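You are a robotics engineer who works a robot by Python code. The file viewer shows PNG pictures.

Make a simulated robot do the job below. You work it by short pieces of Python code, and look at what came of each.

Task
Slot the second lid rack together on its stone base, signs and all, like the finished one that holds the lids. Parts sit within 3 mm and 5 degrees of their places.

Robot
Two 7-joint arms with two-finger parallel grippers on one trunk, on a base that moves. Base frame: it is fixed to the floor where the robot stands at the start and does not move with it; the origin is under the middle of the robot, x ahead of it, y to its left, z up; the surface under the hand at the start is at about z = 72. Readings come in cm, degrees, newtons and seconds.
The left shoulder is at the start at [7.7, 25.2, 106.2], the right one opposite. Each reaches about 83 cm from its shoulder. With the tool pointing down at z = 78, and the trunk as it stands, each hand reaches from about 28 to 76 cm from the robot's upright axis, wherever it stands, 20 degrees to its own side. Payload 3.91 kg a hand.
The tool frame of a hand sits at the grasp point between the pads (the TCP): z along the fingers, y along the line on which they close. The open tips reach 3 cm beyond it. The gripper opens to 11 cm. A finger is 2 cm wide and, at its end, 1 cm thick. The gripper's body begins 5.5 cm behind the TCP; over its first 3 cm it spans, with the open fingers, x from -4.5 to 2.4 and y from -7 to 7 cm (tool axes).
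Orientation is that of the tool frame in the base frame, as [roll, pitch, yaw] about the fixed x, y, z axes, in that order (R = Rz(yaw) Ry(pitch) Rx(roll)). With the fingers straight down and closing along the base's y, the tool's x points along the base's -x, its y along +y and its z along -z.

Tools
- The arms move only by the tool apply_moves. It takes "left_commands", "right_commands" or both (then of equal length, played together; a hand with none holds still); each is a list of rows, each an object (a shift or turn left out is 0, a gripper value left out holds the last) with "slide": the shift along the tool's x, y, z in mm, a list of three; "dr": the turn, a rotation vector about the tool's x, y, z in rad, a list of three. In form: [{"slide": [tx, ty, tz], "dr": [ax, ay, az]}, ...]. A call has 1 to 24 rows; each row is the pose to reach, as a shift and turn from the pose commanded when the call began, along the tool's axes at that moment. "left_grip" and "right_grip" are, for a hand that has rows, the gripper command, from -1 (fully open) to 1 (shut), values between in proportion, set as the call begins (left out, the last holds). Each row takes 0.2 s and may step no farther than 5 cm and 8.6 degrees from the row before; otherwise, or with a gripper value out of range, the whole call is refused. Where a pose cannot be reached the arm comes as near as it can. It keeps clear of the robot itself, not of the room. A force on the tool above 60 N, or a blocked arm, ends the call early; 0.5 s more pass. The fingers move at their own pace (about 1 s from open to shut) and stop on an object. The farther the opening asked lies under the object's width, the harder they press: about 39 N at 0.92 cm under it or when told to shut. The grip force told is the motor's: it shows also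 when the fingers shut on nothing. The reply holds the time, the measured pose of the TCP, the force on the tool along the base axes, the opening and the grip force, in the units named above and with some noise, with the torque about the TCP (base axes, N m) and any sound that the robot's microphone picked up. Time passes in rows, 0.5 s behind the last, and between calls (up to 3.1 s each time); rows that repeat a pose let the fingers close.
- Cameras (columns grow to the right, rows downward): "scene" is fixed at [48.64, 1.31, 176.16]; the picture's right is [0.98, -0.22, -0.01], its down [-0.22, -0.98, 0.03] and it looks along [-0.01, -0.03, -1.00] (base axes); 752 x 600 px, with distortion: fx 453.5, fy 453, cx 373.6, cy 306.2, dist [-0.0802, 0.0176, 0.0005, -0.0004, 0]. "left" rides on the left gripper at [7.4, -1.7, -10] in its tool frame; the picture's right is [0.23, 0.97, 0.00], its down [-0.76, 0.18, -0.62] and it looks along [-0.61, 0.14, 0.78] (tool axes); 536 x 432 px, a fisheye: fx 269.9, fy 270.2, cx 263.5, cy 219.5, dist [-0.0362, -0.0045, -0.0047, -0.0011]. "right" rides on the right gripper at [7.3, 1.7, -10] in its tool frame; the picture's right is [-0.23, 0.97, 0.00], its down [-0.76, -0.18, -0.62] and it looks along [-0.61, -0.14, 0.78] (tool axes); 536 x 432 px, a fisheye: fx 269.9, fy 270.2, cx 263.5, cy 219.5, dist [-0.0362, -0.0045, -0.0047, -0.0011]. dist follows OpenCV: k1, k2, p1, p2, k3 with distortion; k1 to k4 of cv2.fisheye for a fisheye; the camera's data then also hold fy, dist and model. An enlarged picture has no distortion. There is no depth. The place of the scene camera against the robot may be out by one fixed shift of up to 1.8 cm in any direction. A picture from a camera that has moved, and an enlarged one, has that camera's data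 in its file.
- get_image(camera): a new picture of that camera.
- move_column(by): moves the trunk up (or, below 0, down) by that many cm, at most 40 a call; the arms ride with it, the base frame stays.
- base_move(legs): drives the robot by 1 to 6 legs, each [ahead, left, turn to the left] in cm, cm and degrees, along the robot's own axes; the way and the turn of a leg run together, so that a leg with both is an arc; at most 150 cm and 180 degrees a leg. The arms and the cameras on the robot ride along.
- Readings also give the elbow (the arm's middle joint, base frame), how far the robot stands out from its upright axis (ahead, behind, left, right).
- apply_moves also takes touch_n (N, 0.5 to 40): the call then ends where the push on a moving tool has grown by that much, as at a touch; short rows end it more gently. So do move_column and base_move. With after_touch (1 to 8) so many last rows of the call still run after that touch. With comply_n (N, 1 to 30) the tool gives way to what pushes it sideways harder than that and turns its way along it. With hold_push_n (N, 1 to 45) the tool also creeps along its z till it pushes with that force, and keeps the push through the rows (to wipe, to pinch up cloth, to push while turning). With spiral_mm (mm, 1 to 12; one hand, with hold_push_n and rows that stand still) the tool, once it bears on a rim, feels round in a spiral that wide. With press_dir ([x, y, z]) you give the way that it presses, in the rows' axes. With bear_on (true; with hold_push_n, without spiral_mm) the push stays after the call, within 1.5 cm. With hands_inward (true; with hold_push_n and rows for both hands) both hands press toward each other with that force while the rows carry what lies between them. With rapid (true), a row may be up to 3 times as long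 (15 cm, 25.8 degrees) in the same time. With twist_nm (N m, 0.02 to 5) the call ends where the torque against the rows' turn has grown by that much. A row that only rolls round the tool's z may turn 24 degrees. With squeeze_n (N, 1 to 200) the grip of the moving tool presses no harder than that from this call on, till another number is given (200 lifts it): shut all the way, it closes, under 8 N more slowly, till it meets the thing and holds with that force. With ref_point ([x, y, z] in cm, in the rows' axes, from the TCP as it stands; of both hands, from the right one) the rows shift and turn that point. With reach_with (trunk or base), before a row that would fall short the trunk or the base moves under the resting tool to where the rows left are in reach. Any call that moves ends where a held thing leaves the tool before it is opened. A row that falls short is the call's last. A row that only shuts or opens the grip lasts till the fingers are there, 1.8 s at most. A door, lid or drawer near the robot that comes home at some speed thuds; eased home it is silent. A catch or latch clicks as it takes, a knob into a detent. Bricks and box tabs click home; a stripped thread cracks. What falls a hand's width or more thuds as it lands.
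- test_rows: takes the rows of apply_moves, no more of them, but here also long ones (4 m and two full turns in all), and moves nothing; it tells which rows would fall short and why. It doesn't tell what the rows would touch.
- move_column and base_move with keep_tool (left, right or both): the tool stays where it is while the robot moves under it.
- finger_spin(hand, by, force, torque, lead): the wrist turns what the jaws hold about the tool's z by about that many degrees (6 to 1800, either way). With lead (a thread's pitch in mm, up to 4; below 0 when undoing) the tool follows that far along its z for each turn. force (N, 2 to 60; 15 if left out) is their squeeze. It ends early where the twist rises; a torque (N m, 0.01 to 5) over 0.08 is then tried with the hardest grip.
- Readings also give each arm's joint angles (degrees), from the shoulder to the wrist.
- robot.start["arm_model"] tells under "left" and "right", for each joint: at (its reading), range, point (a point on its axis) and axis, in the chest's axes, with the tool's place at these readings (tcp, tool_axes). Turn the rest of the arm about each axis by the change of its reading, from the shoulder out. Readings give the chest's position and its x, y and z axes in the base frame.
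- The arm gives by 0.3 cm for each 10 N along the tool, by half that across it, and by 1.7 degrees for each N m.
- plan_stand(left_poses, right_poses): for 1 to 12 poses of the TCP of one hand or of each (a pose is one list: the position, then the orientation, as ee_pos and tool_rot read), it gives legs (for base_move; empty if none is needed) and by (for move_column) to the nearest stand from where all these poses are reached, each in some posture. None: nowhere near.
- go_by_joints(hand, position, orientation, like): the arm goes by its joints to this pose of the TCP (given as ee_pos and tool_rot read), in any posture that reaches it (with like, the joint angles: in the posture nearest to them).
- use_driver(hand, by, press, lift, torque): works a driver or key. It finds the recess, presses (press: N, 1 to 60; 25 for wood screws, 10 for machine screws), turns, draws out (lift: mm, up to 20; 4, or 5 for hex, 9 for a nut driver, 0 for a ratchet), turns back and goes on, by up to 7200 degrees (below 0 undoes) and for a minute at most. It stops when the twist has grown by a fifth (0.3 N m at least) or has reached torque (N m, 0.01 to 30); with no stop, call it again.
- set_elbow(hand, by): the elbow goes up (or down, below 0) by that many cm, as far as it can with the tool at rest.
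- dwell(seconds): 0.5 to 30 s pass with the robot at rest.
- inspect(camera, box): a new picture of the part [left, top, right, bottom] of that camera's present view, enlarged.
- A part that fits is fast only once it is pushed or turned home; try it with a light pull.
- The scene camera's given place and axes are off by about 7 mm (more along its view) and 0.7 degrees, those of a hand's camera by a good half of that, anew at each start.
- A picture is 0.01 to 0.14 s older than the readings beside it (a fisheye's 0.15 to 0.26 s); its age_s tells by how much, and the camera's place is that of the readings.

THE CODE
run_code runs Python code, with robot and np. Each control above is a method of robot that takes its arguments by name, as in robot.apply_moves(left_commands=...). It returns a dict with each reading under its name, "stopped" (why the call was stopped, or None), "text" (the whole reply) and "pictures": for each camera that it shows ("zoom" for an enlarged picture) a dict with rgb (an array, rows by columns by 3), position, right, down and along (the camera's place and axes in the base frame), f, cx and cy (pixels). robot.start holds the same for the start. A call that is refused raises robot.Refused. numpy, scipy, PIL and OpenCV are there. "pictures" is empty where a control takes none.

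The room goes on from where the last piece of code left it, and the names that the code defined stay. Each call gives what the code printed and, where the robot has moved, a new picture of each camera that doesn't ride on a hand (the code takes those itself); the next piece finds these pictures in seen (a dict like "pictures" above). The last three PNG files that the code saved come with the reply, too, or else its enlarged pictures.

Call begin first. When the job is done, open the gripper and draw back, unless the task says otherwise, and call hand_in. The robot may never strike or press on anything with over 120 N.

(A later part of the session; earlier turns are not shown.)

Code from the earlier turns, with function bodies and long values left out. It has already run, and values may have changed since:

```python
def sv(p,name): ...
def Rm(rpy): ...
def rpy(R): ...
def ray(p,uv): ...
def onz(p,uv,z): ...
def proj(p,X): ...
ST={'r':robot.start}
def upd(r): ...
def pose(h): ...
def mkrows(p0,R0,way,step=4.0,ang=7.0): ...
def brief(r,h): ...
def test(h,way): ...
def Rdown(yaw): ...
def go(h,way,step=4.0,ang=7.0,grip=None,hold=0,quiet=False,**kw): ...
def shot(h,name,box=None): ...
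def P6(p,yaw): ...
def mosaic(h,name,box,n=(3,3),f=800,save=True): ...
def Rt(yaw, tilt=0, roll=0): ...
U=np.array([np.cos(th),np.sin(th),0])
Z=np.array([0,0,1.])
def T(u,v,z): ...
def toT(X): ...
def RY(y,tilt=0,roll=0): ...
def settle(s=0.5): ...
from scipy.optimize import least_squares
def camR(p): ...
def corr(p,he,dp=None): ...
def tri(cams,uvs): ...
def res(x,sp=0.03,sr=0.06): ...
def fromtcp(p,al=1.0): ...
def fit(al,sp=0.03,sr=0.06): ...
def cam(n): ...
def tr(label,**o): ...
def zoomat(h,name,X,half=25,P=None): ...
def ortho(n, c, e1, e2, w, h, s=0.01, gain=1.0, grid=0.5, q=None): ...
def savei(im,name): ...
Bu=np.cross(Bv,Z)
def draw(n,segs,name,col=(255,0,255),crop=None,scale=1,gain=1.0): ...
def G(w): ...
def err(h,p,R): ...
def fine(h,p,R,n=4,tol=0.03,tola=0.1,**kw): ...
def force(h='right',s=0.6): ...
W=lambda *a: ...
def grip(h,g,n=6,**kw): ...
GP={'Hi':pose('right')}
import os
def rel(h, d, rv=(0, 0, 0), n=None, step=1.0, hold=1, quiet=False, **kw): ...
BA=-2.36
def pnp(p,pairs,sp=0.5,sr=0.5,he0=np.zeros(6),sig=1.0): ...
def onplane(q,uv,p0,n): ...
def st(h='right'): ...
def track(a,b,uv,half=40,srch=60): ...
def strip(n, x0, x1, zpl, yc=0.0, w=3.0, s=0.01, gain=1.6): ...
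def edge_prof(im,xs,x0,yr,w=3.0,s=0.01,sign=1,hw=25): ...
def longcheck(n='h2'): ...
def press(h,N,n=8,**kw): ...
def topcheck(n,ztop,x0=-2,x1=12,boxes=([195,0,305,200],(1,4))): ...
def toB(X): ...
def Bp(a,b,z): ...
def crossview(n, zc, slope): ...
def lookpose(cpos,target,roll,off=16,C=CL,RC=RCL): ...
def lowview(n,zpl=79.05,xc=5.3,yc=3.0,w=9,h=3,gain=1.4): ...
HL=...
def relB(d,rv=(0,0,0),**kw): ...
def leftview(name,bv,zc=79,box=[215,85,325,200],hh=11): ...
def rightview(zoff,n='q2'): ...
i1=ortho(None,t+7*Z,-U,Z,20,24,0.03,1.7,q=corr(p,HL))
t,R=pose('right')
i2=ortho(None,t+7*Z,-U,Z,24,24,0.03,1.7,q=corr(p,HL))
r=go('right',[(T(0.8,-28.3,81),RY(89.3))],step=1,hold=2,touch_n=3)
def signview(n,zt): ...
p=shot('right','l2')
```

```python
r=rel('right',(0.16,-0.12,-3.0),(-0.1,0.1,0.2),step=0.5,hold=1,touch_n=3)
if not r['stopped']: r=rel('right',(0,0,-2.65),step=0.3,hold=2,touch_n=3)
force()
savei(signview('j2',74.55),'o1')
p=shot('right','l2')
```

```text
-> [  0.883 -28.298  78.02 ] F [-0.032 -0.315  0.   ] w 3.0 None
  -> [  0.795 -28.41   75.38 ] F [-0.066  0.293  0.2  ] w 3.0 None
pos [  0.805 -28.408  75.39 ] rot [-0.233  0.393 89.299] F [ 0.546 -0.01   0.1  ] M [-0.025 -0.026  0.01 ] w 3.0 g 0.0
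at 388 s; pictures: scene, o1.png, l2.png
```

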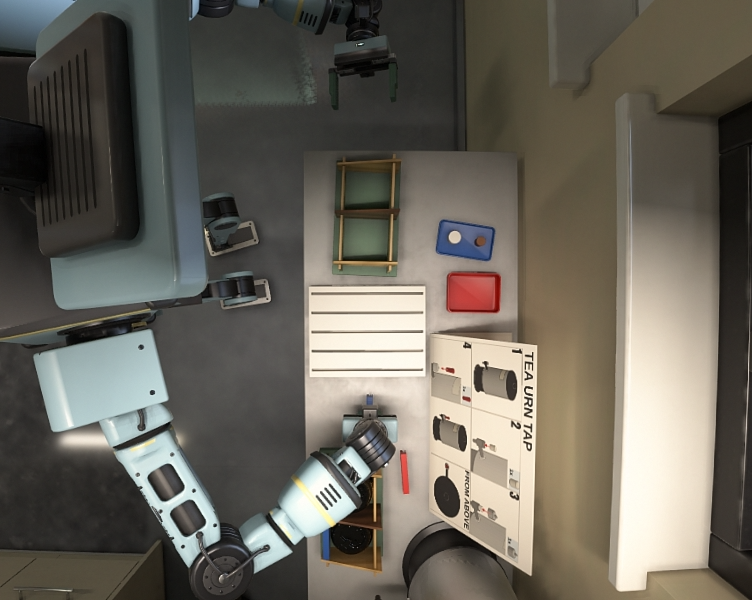

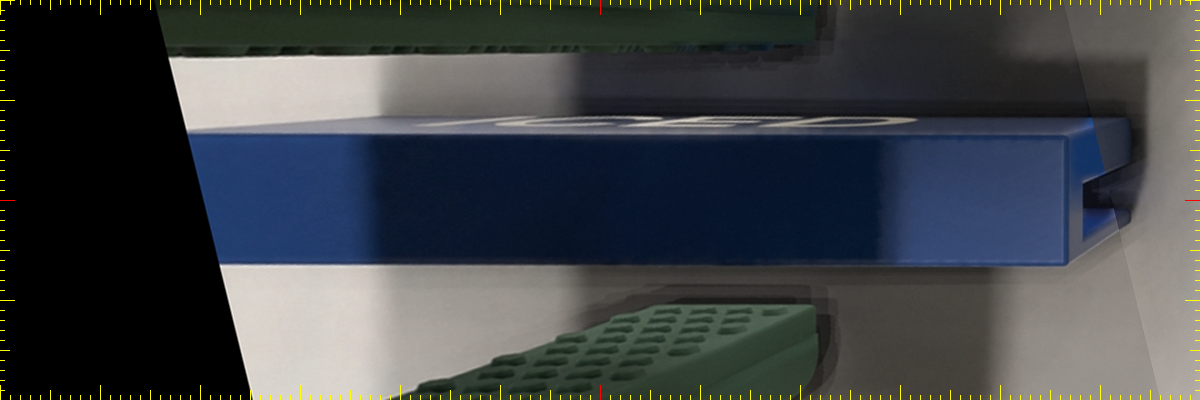

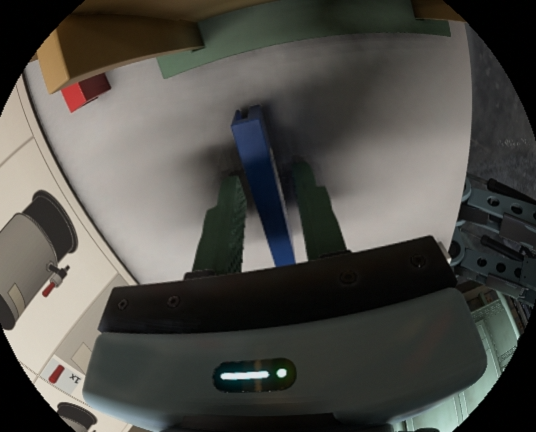

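```python
r=grip('right',G(1.9),3); r=grip('right',1,7,squeeze_n=20); force(); GP['blue']=pose('right')
a=shot('right','g0',[190,80,330,220])
rel('right',(0,0,1.0),step=0.25,hold=1,touch_n=8); force(s=2)
b=shot('right','g1',[190,80,330,220])
savei(np.hstack([a['rgb'],b['rgb']]),'o2'); os.remove('g0.png'); os.remove('g1.png')
```

```text
right t 389.2 pos [43.18, -26.58, 75.4] rot [179.9, -0.4, -103.4] F [-0.7, 0.0, -0.3] M [-0.01, 0.0, 0.01] w 1.92 g 0.0 stop: None
right t 391.2 pos [43.18, -26.59, 75.4] rot [179.9, -0.4, -103.4] F [-0.2, -0.1, -0.3] M [0.01, -0.01, -0.02] w 1.28 g 18.9 stop: None
pos [  0.807 -28.418  75.4  ] rot [-0.233  0.393 89.299] F [ 0.037 -0.074 -0.19 ] M [-0.022  0.005 -0.02 ] w 1.28 g 19.3
  -> [  0.903 -28.386  76.26 ] F [0.368 0.185 1.   ] w 1.28 None
pos [  0.895 -28.398  76.24 ] rot [-0.233  0.393 89.299] F [ 0.293 -0.026 -0.34 ] M [ 0.012 -0.008  0.   ] w 1.28 g 19.3
at 395 s; pictures: scene, o2.png
```

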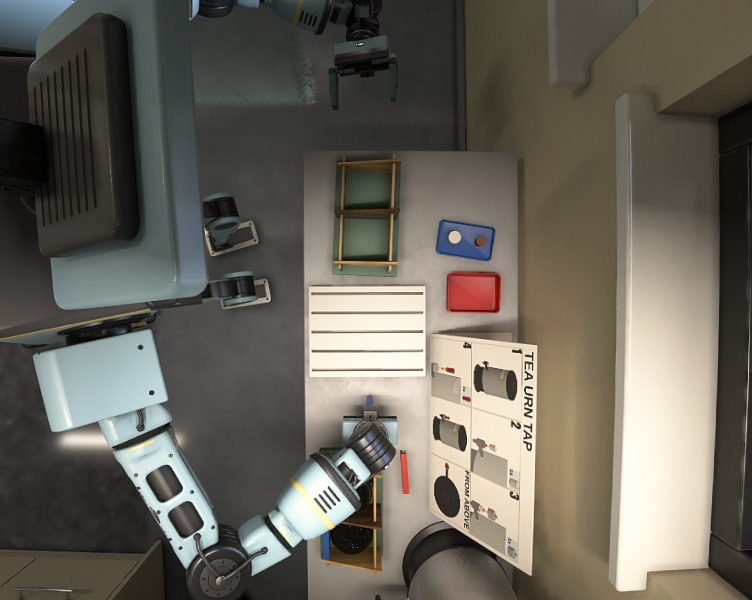

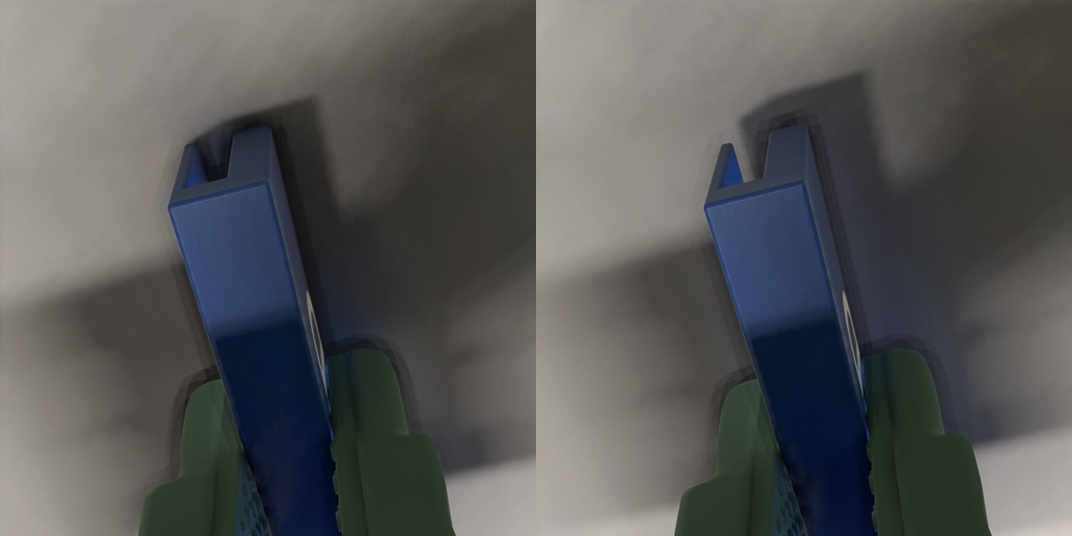

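```python
rel('right',(0,0,14.5),step=1.2); force()
assert ST['r']['right_gripper_width']>1.0
r=go('right',[(Bp(-5.41,-5.19,90.5),RY(90+BA))],step=2.5,ang=6,hold=1)
r=go('right',[(Bp(-5.41,-5.19,85.2),RY(90+BA))],step=1,hold=2,touch_n=3); force()
def signcheck(n):
    mosaic('right',n,[190,40,340,230],n=(2,3),f=1300,save=False)
    t,R=pose('right')
    a=strip(n,-5,9,79.05,w=4,gain=1.3)
    b=ortho(n,t+R[:,2]*0.85+R[:,0]*2,R[:,0],R[:,1],14,2.4,0.01,1.3)
    savei(np.vstack([a,b]),'o1')
signcheck('j3')
p=mosaic('left','l6',[270,85,350,200],n=(1,2),f=1500,save=False)
savei(ortho(None,Bp(-5.24,-0.5,81),-Bu,Z,8,8,0.012,1.5,q=corr(p,HL)),'o2')
```

```text
-> [  0.828 -28.372  90.95 ] F [ 0.466  0.207 -0.6  ] w 1.28 None
pos [  0.852 -28.387  90.93 ] rot [-0.233  0.393 89.299] F [ 0.312  0.07  -0.43 ] M [0.   0.   0.01] w 1.28 g 19.6
right t 402.6 pos [45.83, 13.61, 90.75] rot [179.9, 0.4, -105.1] F [0.2, -1.3, -1.4] M [0.03, 0.02, 0.03] w 1.28 g 19.1 stop: None
right t 405.3 pos [46.14, 13.64, 85.23] rot [179.9, -0.3, -105.1] F [-0.3, -0.4, -0.1] M [0.03, 0.02, 0.02] w 1.28 g 19.5 stop: None
pos [-5.14  11.481 85.26 ] rot [-0.15   0.316 87.599] F [-0.248 -0.128  0.02 ] M [0.015 0.024 0.02 ] w 1.28 g 19.0
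at 406 s; pictures: scene, o1.png, o2.png
```

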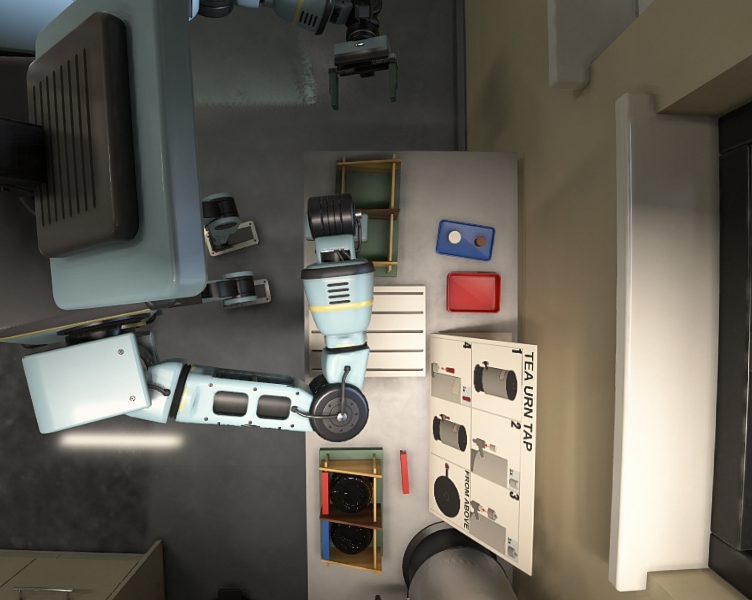

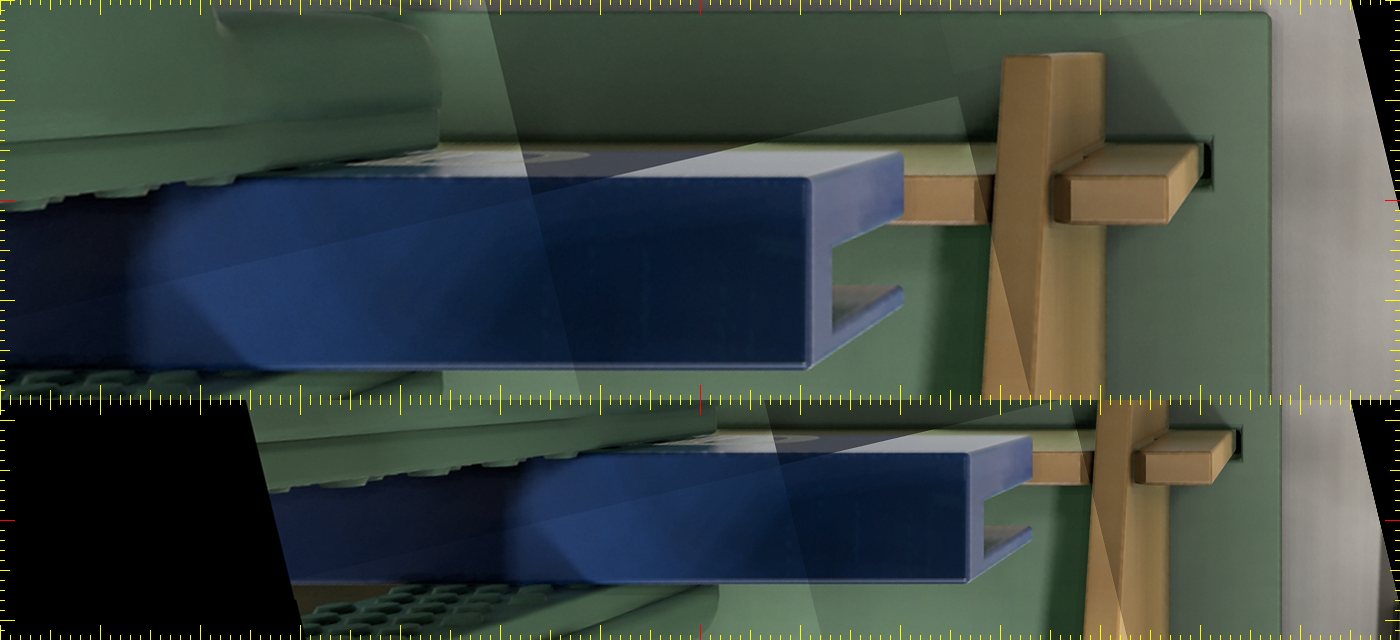

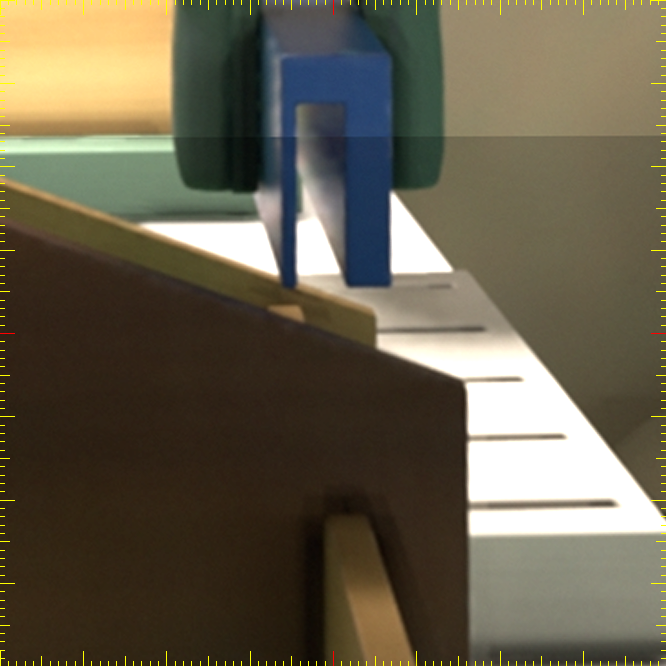

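```python
relB((-0.18,0.05,-0.3),n=2,hold=1,touch_n=3)
r=relB((0,0,-2.1),step=0.25,hold=2,touch_n=2.5); force()
def signzoom(n):
    mosaic('right',n,[215,65,300,165],n=(1,1),f=1500,save=False)
    return strip(n,2.5,7.5,79.05,w=3,s=0.005,gain=1.5)
savei(signzoom('j4'),'o1')
```

```text
-> [-5.323 11.522 84.92 ] F [-0.183 -0.554  0.3  ] w 1.28 None
  -> [-5.364 11.656 82.72 ] F [-0.475 -0.62   0.2  ] w 1.28 None
pos [-5.352 11.648 82.74 ] rot [-0.15   0.316 87.599] F [ 0.001  0.133 -0.3  ] M [ 0.022 -0.005 -0.03 ] w 1.28 g 19.2
at 410 s; pictures: scene, o1.png
```

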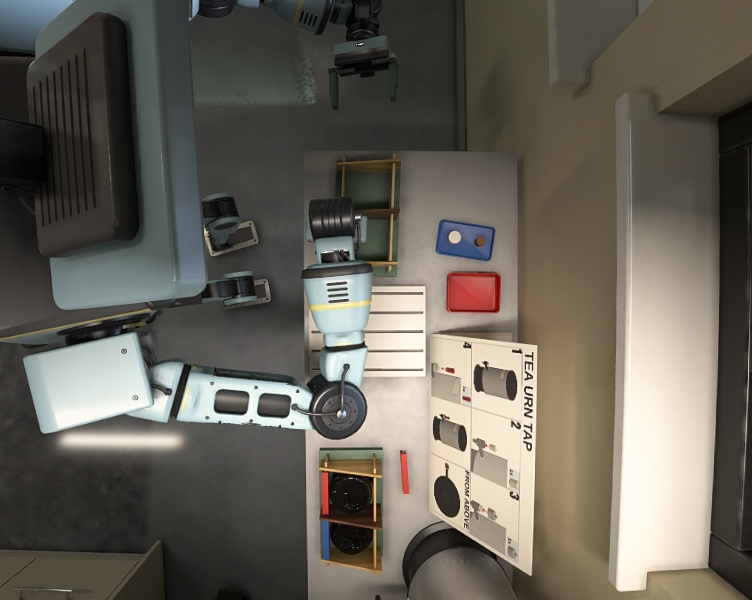

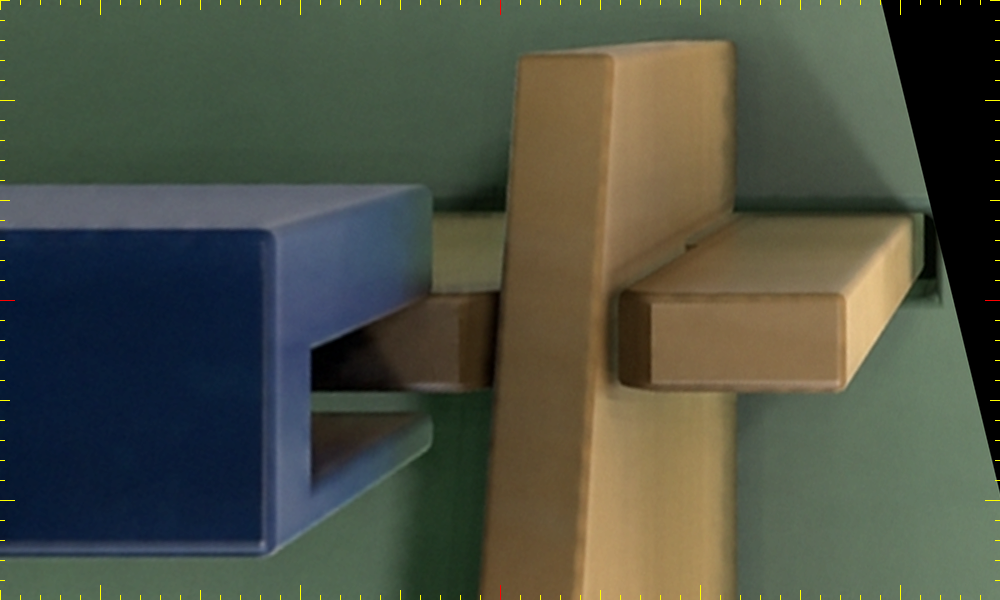

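```python
r=relB((0,0,-2.8),step=0.125,hold=1,touch_n=4); force()
savei(signzoom('j4'),'o1')
```

```text
-> [-5.26  11.515 80.55 ] F [0.324 0.381 0.4  ] w 1.28 stopped in row 21 (right hand): the force on the tool changed by as much as was asked; the commanded pose now lies on the row's line, as far along as the tool got
pos [-5.258 11.506 80.55 ] rot [-0.15   0.316 87.599] F [-0.136  0.01   0.25 ] M [0.003 0.031 0.   ] w 1.28 g 19.5
at 415 s; pictures: scene, o1.png
```

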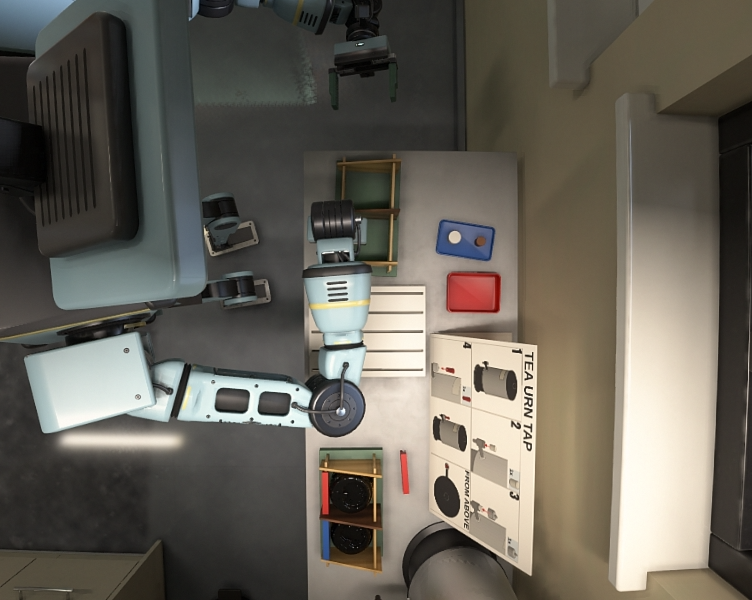

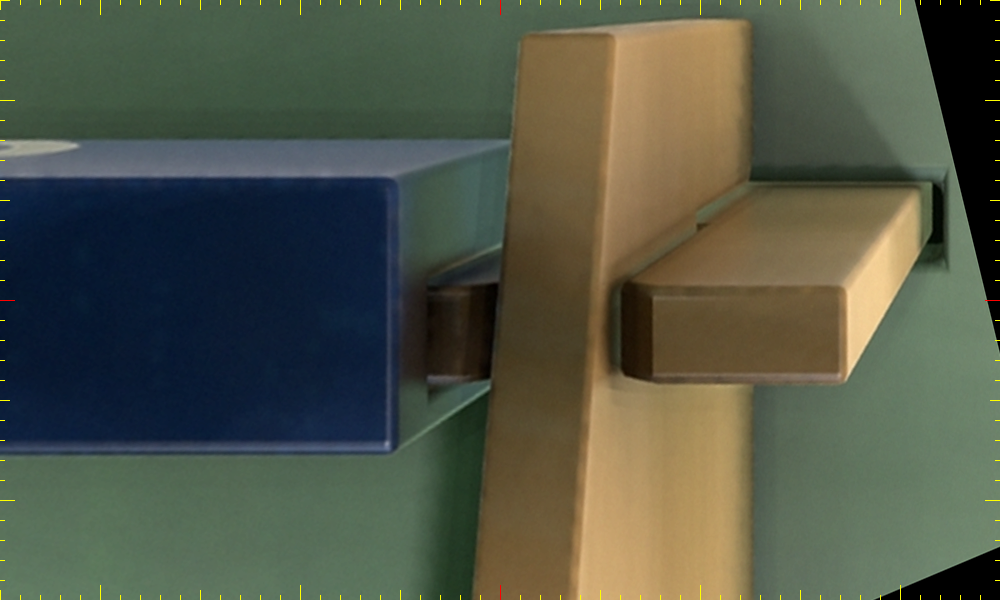

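```python
r=press('right',7,n=5)
rel('right',(0,0,0.25),n=2,hold=1)
r=grip('right',G(3.0),6); force()
rel('right',(0,0,10),step=1.0,hold=1,touch_n=5)
r=go('right',[(T(2,-15,92),RY(90))],step=3)
r=go('right',[(T(8.9,-38,92),RY(94))],step=2,hold=2,touch_n=4); force(); print(toT(r['right_elbow']),r['right_joint angles'])
p=mosaic('right','s2',[110,0,400,230],n=(3,3))
```

```text
-> [-5.26  11.515 80.54 ] F [-1.265 -1.208  6.8  ] w 1.28 None
  -> [-5.26  11.515 80.54 ] F [ 0.034 -0.607  2.8  ] w 1.28 None
right t 418.4 pos [45.97, 13.75, 80.54] rot [180.0, -0.3, -105.1] F [0.1, 0.2, 0.5] M [-0.02, 0.01, 0.0] w 2.97 g 0.0 stop: None
pos [-5.34  11.549 80.54 ] rot [-0.229  0.239 87.6  ] F [-0.354 -0.295  0.15 ] M [ 0.019 -0.037  0.02 ] w 2.97 g 0.1
  -> [-5.314 11.483 90.48 ] F [ 0.346  0.283 -0.6  ] w 2.97 None
right t 425.9 pos [47.21, -13.74, 91.96] rot [180.0, 0.4, -102.5] F [-0.1, 0.3, -0.1] M [0.04, -0.03, -0.01] w 2.97 g 0.1 stop: None
right t 436.0 pos [49.02, -37.66, 91.97] rot [-179.9, -0.1, -99.1] F [0.4, 0.0, 0.6] M [0.0, -0.01, -0.02] w 2.97 g 0.1 stop: None
pos [  8.931 -37.945  91.96 ] rot [-0.158 -0.005 93.6  ] F [ 0.3   -0.148 -0.36 ] M [-0.034  0.013 -0.01 ] w 2.97 g 0.0
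[-21.242 -42.428 108.06 ] [99.9, 80.4, -64.4, 82.7, 85.9, -95.5, -79.5]
at 437 s; pictures: scene, s2.png
```

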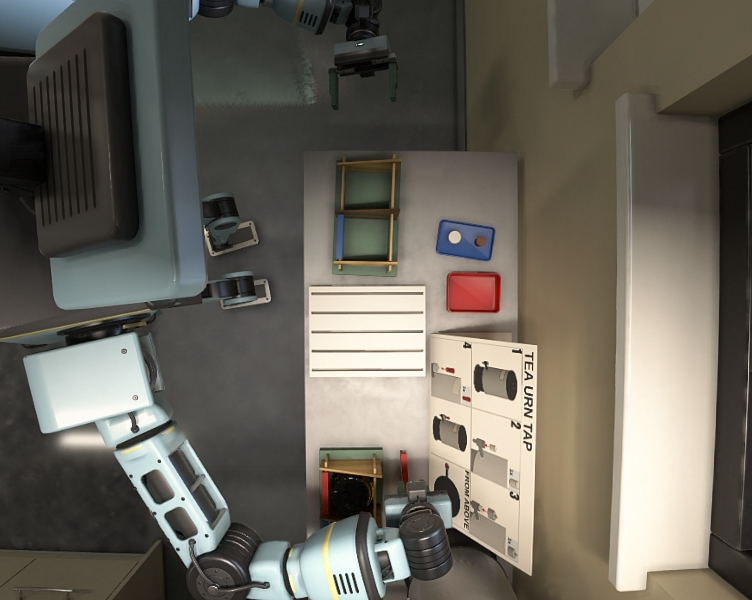

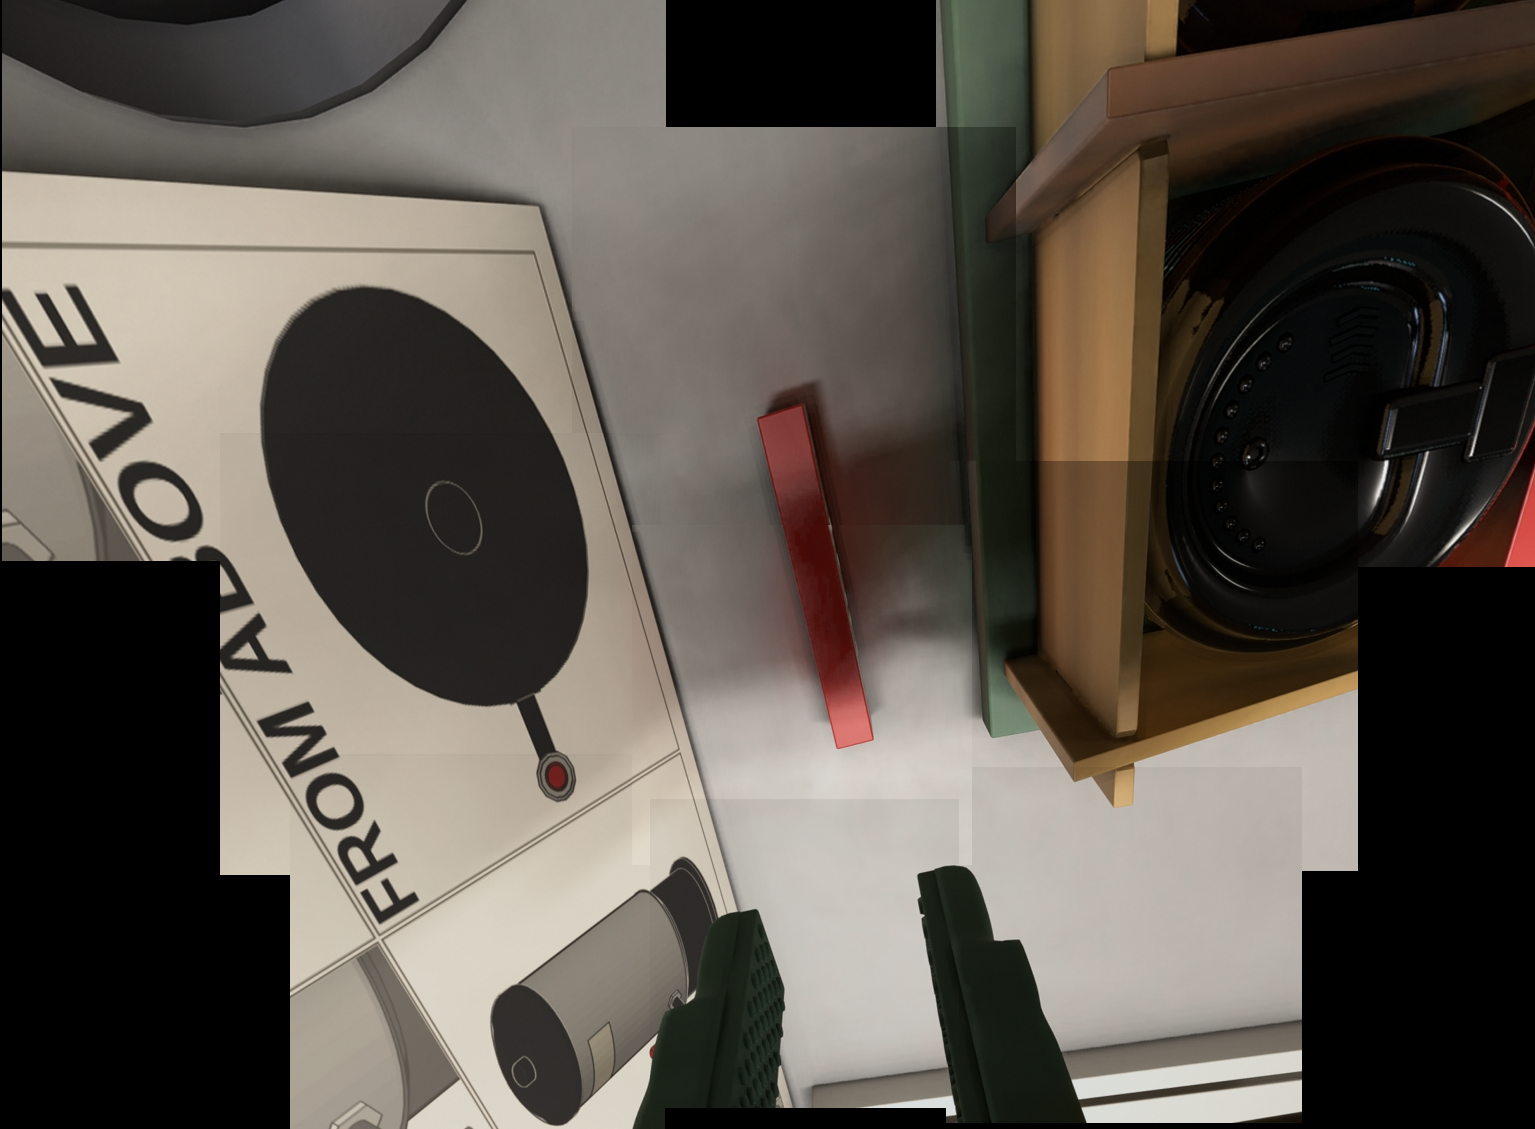

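```python
q=cam('s2')
rc=toT(onz(q,[(758,419),(804,404),(837,748),(873,740)],74.75)); print(rc, rc.mean(0), np.degrees(np.arctan2(-(rc[2:]-rc[:2]).mean(0)[0],(rc[2:]-rc[:2]).mean(0)[1])))
print('cross',toT(onz(q,[(1073,764),(1075,781)],83.75))); print('dark',toT(onz(q,[(1110,68),(1108,118)],85.35))); print('tall',toT(onz(q,[(1143,152),(1116,731)],82.85)))
P=toT(onz(q,[(240,126),(425,48),(10,55),(130,115),(365,93),(465,0)],72.0))[:,:2]
s_=least_squares(lambda x: np.linalg.norm(P-x[:2],axis=1)-x[2],[20,-62,11]); print('urn',s_.x)
print('card',toT(onz(q,[(540,206),(735,905)],72)))
test('right',[(T(8.9,-41.9,86),RY(94)),(T(8.9,-41.9,75.4),RY(94))])
```

```text
[[  9.859 -46.091  74.75 ]
 [  8.556 -46.189  74.75 ]
 [  9.245 -36.922  74.75 ]
 [  7.989 -36.975  74.75 ]] [  8.912 -41.544  74.75 ] 3.6779300287112613
cross [[  3.386 -38.558  83.75 ]
 [  3.335 -38.136  83.75 ]]
dark [[  3.364 -48.997  85.35 ]
 [  3.374 -48.527  85.35 ]]
tall [[  2.135 -48.4    82.85 ]
 [  2.164 -38.826  82.85 ]]
urn [ 19.935 -65.06   11.108]
card [[ 14.742 -51.464  72.   ]
 [ 14.831 -30.2    72.   ]]
every row is in reach
at 437 s; pictures: scene
```

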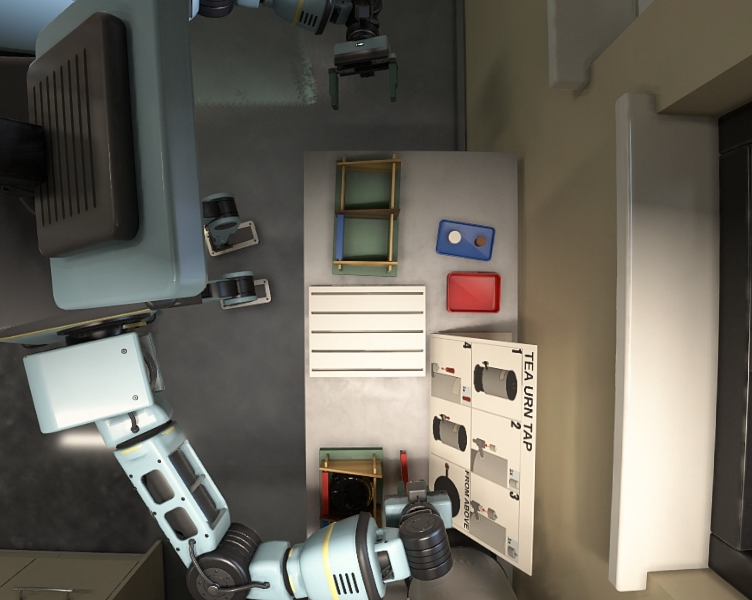

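```python
r=go('right',[(T(8.94,-42.0,88),RY(93.7))],step=1,hold=1,touch_n=3)
if not r['stopped']: r=go('right',[(T(8.94,-42.0,80.5),RY(93.7))],step=0.7,hold=2,touch_n=3)
force(); print(toT(r['right_elbow']))
savei(signview('j1',74.75),'o1')
p=mosaic('left','l7',[225,50,305,130],n=(1,1),f=1500,save=False); t,R=pose('right')
savei(ortho(None,t+4*Z,-U,Z,30,24,0.04,1.7,q=corr(p,HL)),'o2')
```

```text
right t 439.5 pos [48.11, -41.66, 88.17] rot [-179.9, -0.1, -98.8] F [-0.1, -0.5, -0.3] M [0.01, 0.01, 0.02] w 2.97 g 0.1 stop: None
right t 443.1 pos [48.16, -41.56, 80.55] rot [-179.9, -0.1, -98.8] F [0.7, -0.3, -0.2] M [0.0, 0.01, 0.01] w 2.97 g 0.0 stop: None
pos [  8.959 -41.936  80.55 ] rot [-0.158 -0.005 93.9  ] F [ 0.082 -0.135  0.19 ] M [-0.008 -0.012 -0.01 ] w 2.97 g 0.2
[-21.329 -41.904 105.84 ]
at 444 s; pictures: scene, o1.png, o2.png
```

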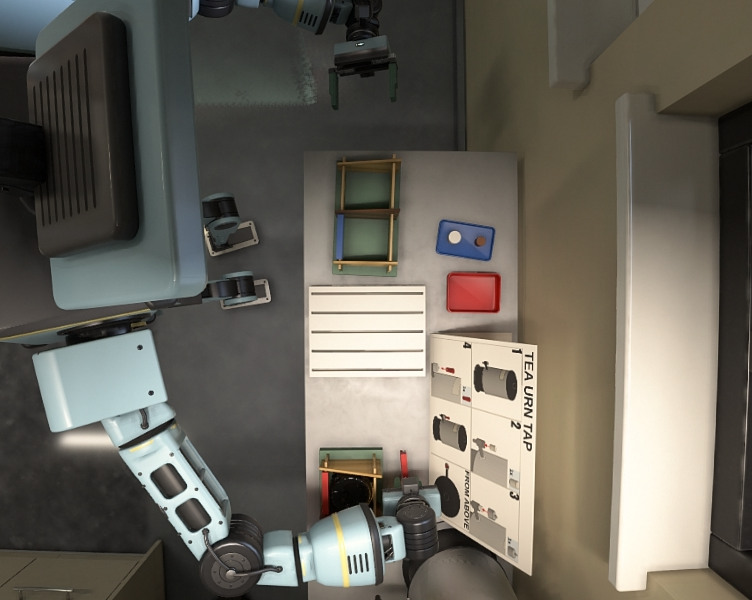

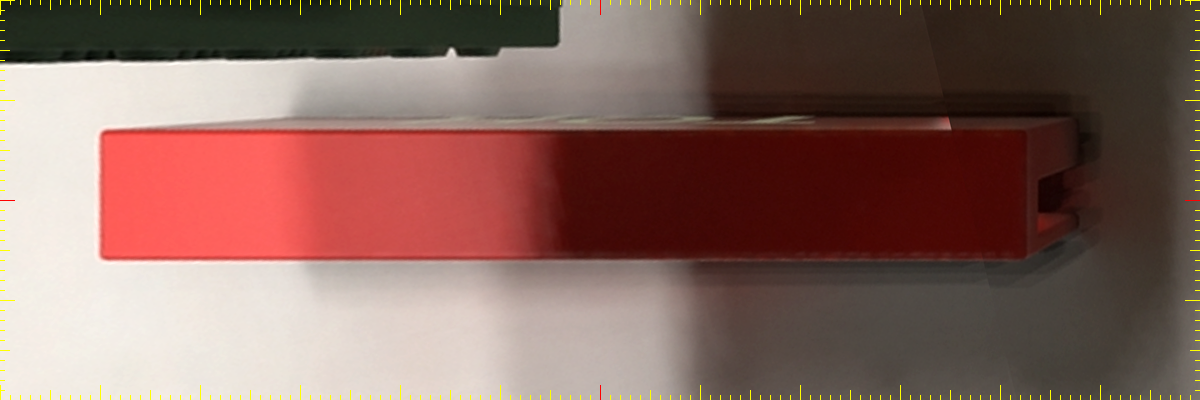

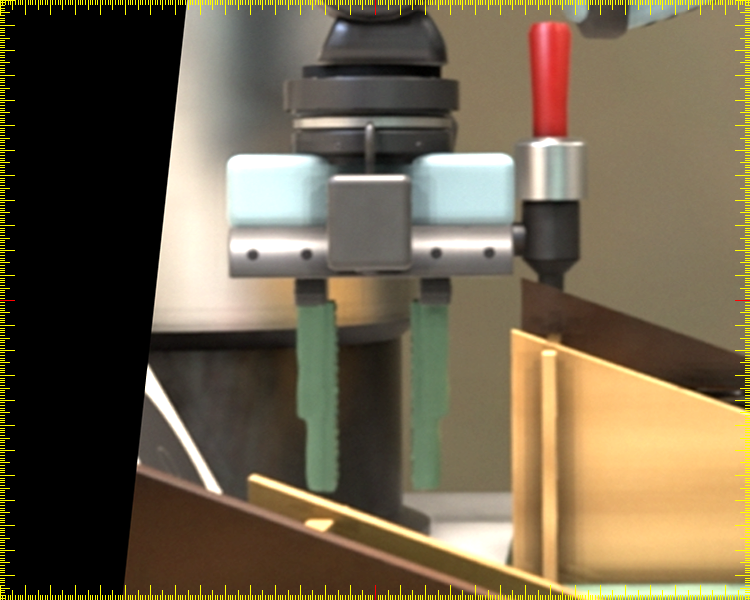

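```python
r=rel('right',(-0.04,0,-5.0),step=0.3,hold=2,touch_n=2.5); force(); print(toT(r['right_elbow']))
savei(signview('j2',74.75),'o1')
assert not r['stopped']
r=grip('right',G(1.9),3); r=grip('right',1,7,squeeze_n=20); force(); GP['red']=pose('right')
a=shot('right','g0',[190,80,330,220])
rel('right',(0,0,1.0),step=0.25,hold=1,touch_n=5); force(s=2)
b=shot('right','g1',[190,80,330,220])
savei(np.hstack([a['rgb'],b['rgb']]),'o2'); os.remove('g0.png'); os.remove('g1.png')
```

```text
-> [  8.87 -42.09  75.44] F [0.422 0.403 0.1  ] w 2.97 None
pos [  8.89  -42.085  75.46 ] rot [-0.158 -0.005 93.9  ] F [ 0.407  0.061 -0.3  ] M [-0.022  0.005  0.02 ] w 2.97 g 0.1
[-20.284 -41.587 104.04 ]
right t 449.5 pos [48.05, -41.71, 75.47] rot [-179.9, -0.1, -98.8] F [0.2, -0.4, -0.1] M [0.01, -0.04, -0.03] w 1.97 g 0.0 stop: None
right t 451.5 pos [48.05, -41.71, 75.47] rot [-179.9, -0.1, -98.8] F [-0.5, 0.4, -0.2] M [0.01, -0.03, -0.01] w 1.27 g 18.3 stop: None
pos [  8.882 -42.097  75.47 ] rot [-0.158 -0.005 93.9  ] F [-0.085  0.104  0.2  ] M [-0.026  0.025  0.01 ] w 1.27 g 18.6
  -> [  8.953 -41.958  76.47 ] F [ 0.11  -0.488 -0.6  ] w 1.27 None
pos [  8.95 -41.99  76.46] rot [-0.158 -0.005 93.9  ] F [-0.115 -0.128 -0.36 ] M [0.017 0.014 0.01 ] w 1.27 g 18.3
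at 455 s; pictures: scene, o1.png, o2.png
```

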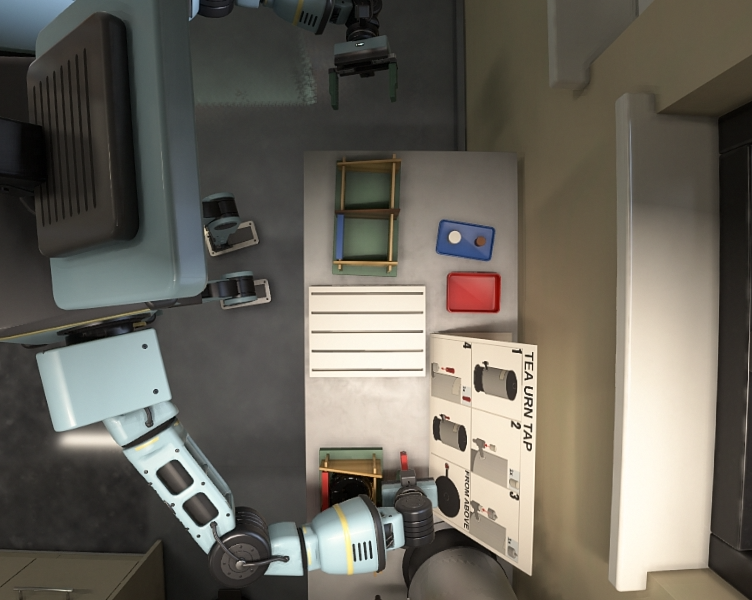

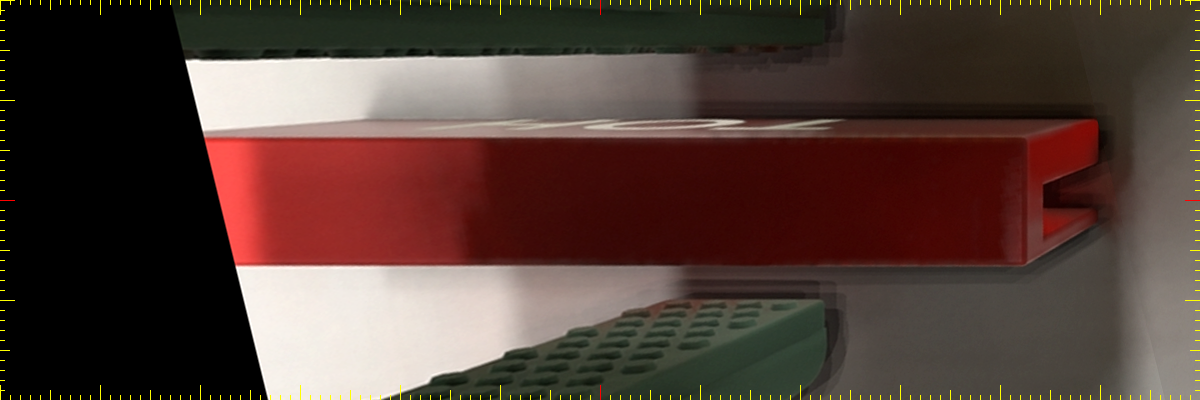

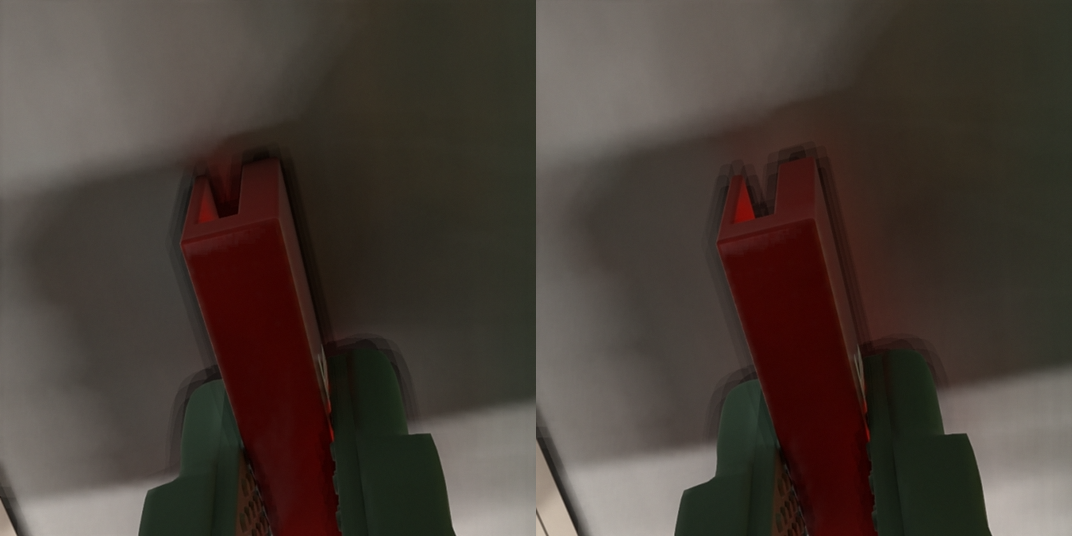

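```python
r=rel('right',(0,0,7),step=0.5,touch_n=4); assert not r['stopped']
r=rel('right',(0,0,8),step=1.2); force()
assert ST['r']['right_gripper_width']>1.0
r=go('right',[(T(6,-25,91.5),RY(92)),(Bp(-5.43,4.87,91),RY(90+BA))],step=2.5,ang=6,hold=1)
r=go('right',[(Bp(-5.43,4.87,85.3),RY(90+BA))],step=1,hold=2,touch_n=3); force()
signcheck('j3')
p=mosaic('left','l6',[275,85,365,215],n=(1,2),f=1500,save=False)
savei(ortho(None,Bp(-5.24,9.9,81),-Bu,Z,8,8,0.012,1.5,q=corr(p,HL)),'o2')
```

```text
-> [  8.743 -42.026  83.44 ] F [ 0.802  0.078 -0.5  ] w 1.27 None
  -> [  9.012 -42.171  91.45 ] F [-0.164  0.271  0.   ] w 1.27 None
pos [  8.992 -42.175  91.46 ] rot [-0.158 -0.005 93.9  ] F [-0.016  0.345  0.36 ] M [ 0.024 -0.015  0.02 ] w 1.27 g 18.9
right t 467.5 pos [48.72, 23.33, 91.07] rot [-180.0, 0.0, -105.1] F [0.5, 0.3, 0.4] M [0.01, -0.04, -0.01] w 1.27 g 18.5 stop: None
right t 470.6 pos [48.59, 23.26, 85.28] rot [-180.0, 0.0, -105.1] F [0.0, -0.3, 0.6] M [0.0, 0.0, 0.01] w 1.27 g 19.3 stop: None
pos [-4.894 21.398 85.27 ] rot [-0.  -0.  87.6] F [-0.168 -0.028  0.2  ] M [-0.031  0.003 -0.03 ] w 1.27 g 18.5
at 471 s; pictures: scene, o1.png, o2.png
```

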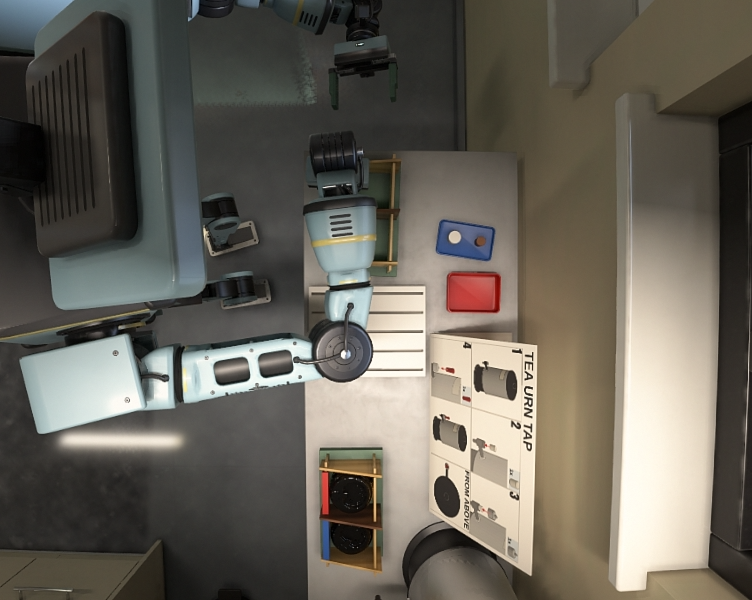

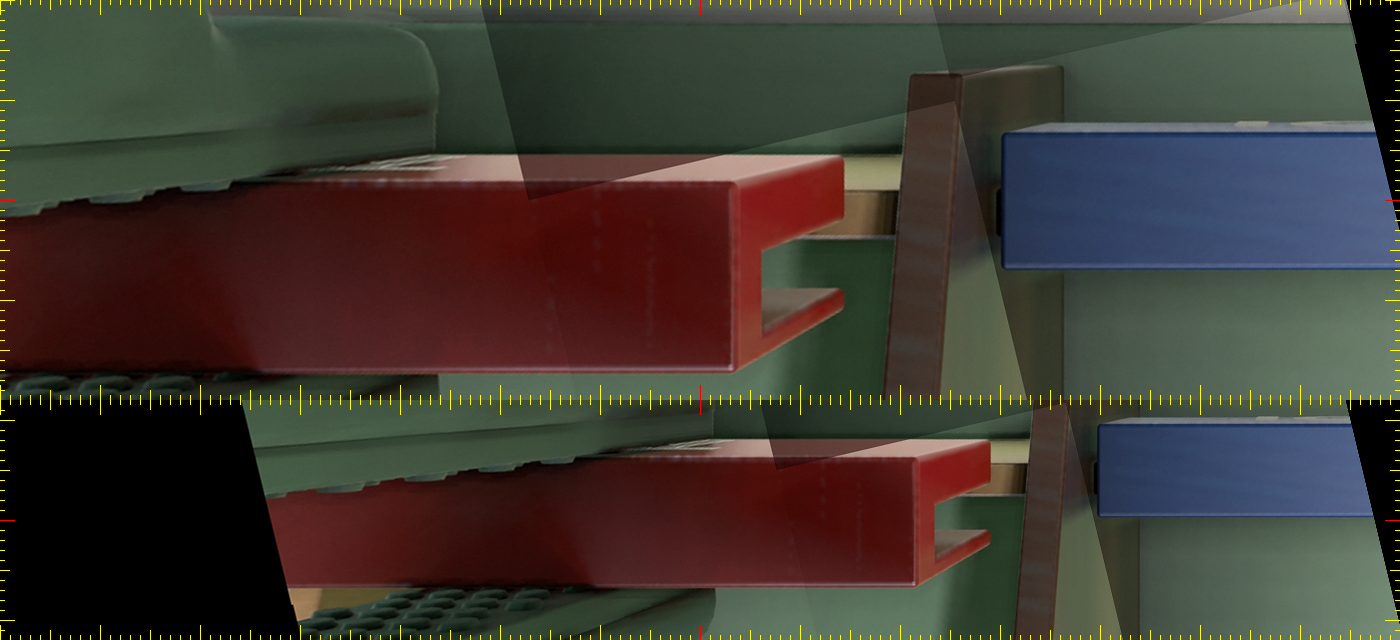

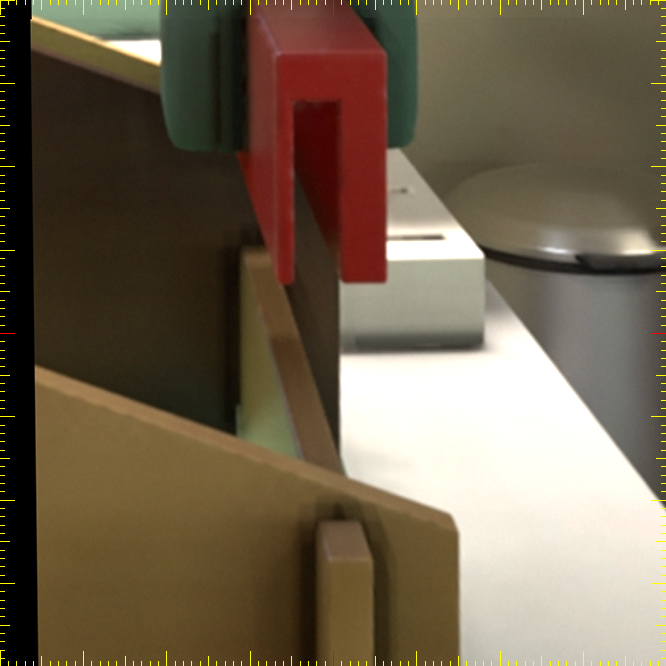

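```python
relB((-0.05,0.15,-0.3),n=2,hold=1,touch_n=3)
r=relB((0,0,-2.15),step=0.25,hold=2,touch_n=2.5); force()
savei(signzoom('j4'),'o1')
p=mosaic('left','l6',[275,85,365,215],n=(1,2),f=1500,save=False)
savei(ortho(None,Bp(-5.24,9.9,80),-Bu,Z,6,6,0.012,1.5,q=corr(p,HL)),'o2')
```

```text
-> [-4.876 21.545 85.06 ] F [ 0.088 -0.39  -0.6  ] w 1.27 None
  -> [-4.901 21.519 82.78 ] F [-0.034  0.607  0.   ] w 1.27 None
pos [-4.911 21.517 82.77 ] rot [-0.  -0.  87.6] F [ 0.171  0.151 -0.22 ] M [-0.002  0.01   0.   ] w 1.27 g 19.3
at 475 s; pictures: scene, o1.png, o2.png
```

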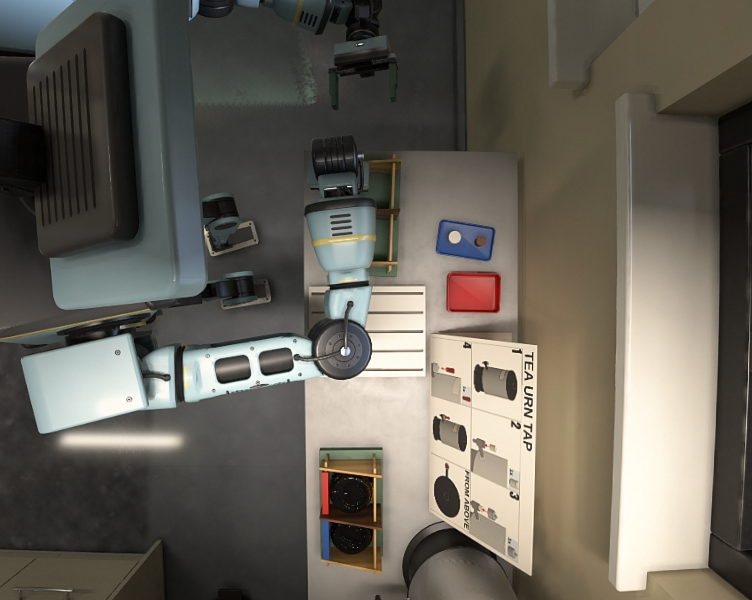

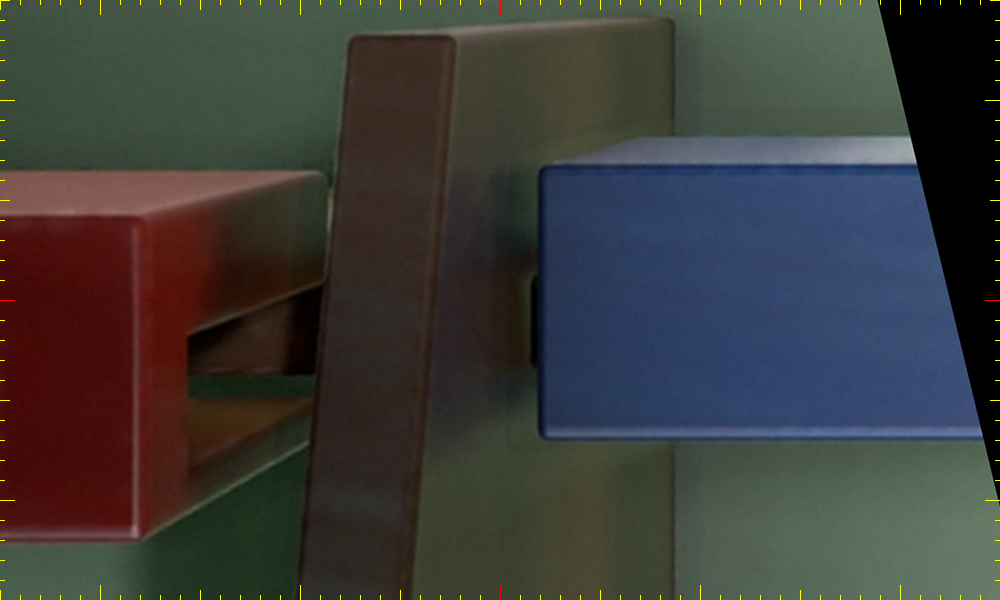

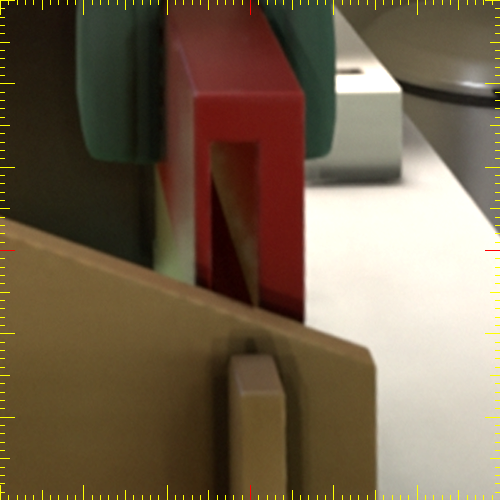

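```python
r=relB((-0.02,0,-2.8),step=0.125,hold=1,touch_n=4); force()
savei(signzoom('j4'),'o1')
p=mosaic('left','l6',[275,85,365,215],n=(1,2),f=1500,save=False)
savei(ortho(None,Bp(-5.24,9.9,80),-Bu,Z,6,6,0.012,1.5,q=corr(p,HL)),'o2')
```

```text
-> [-4.827 21.556 80.75 ] F [ 0.032  0.315 -0.2  ] w 1.27 stopped in row 20 (right hand): the force on the tool changed by as much as was asked; the commanded pose now lies on the row's line, as far along as the tool got
pos [-4.827 21.556 80.75 ] rot [-0.076  0.08  87.6  ] F [-0.25   0.108  0.39 ] M [-0.004  0.02  -0.03 ] w 1.27 g 18.6
at 480 s; pictures: scene, o1.png, o2.png
```

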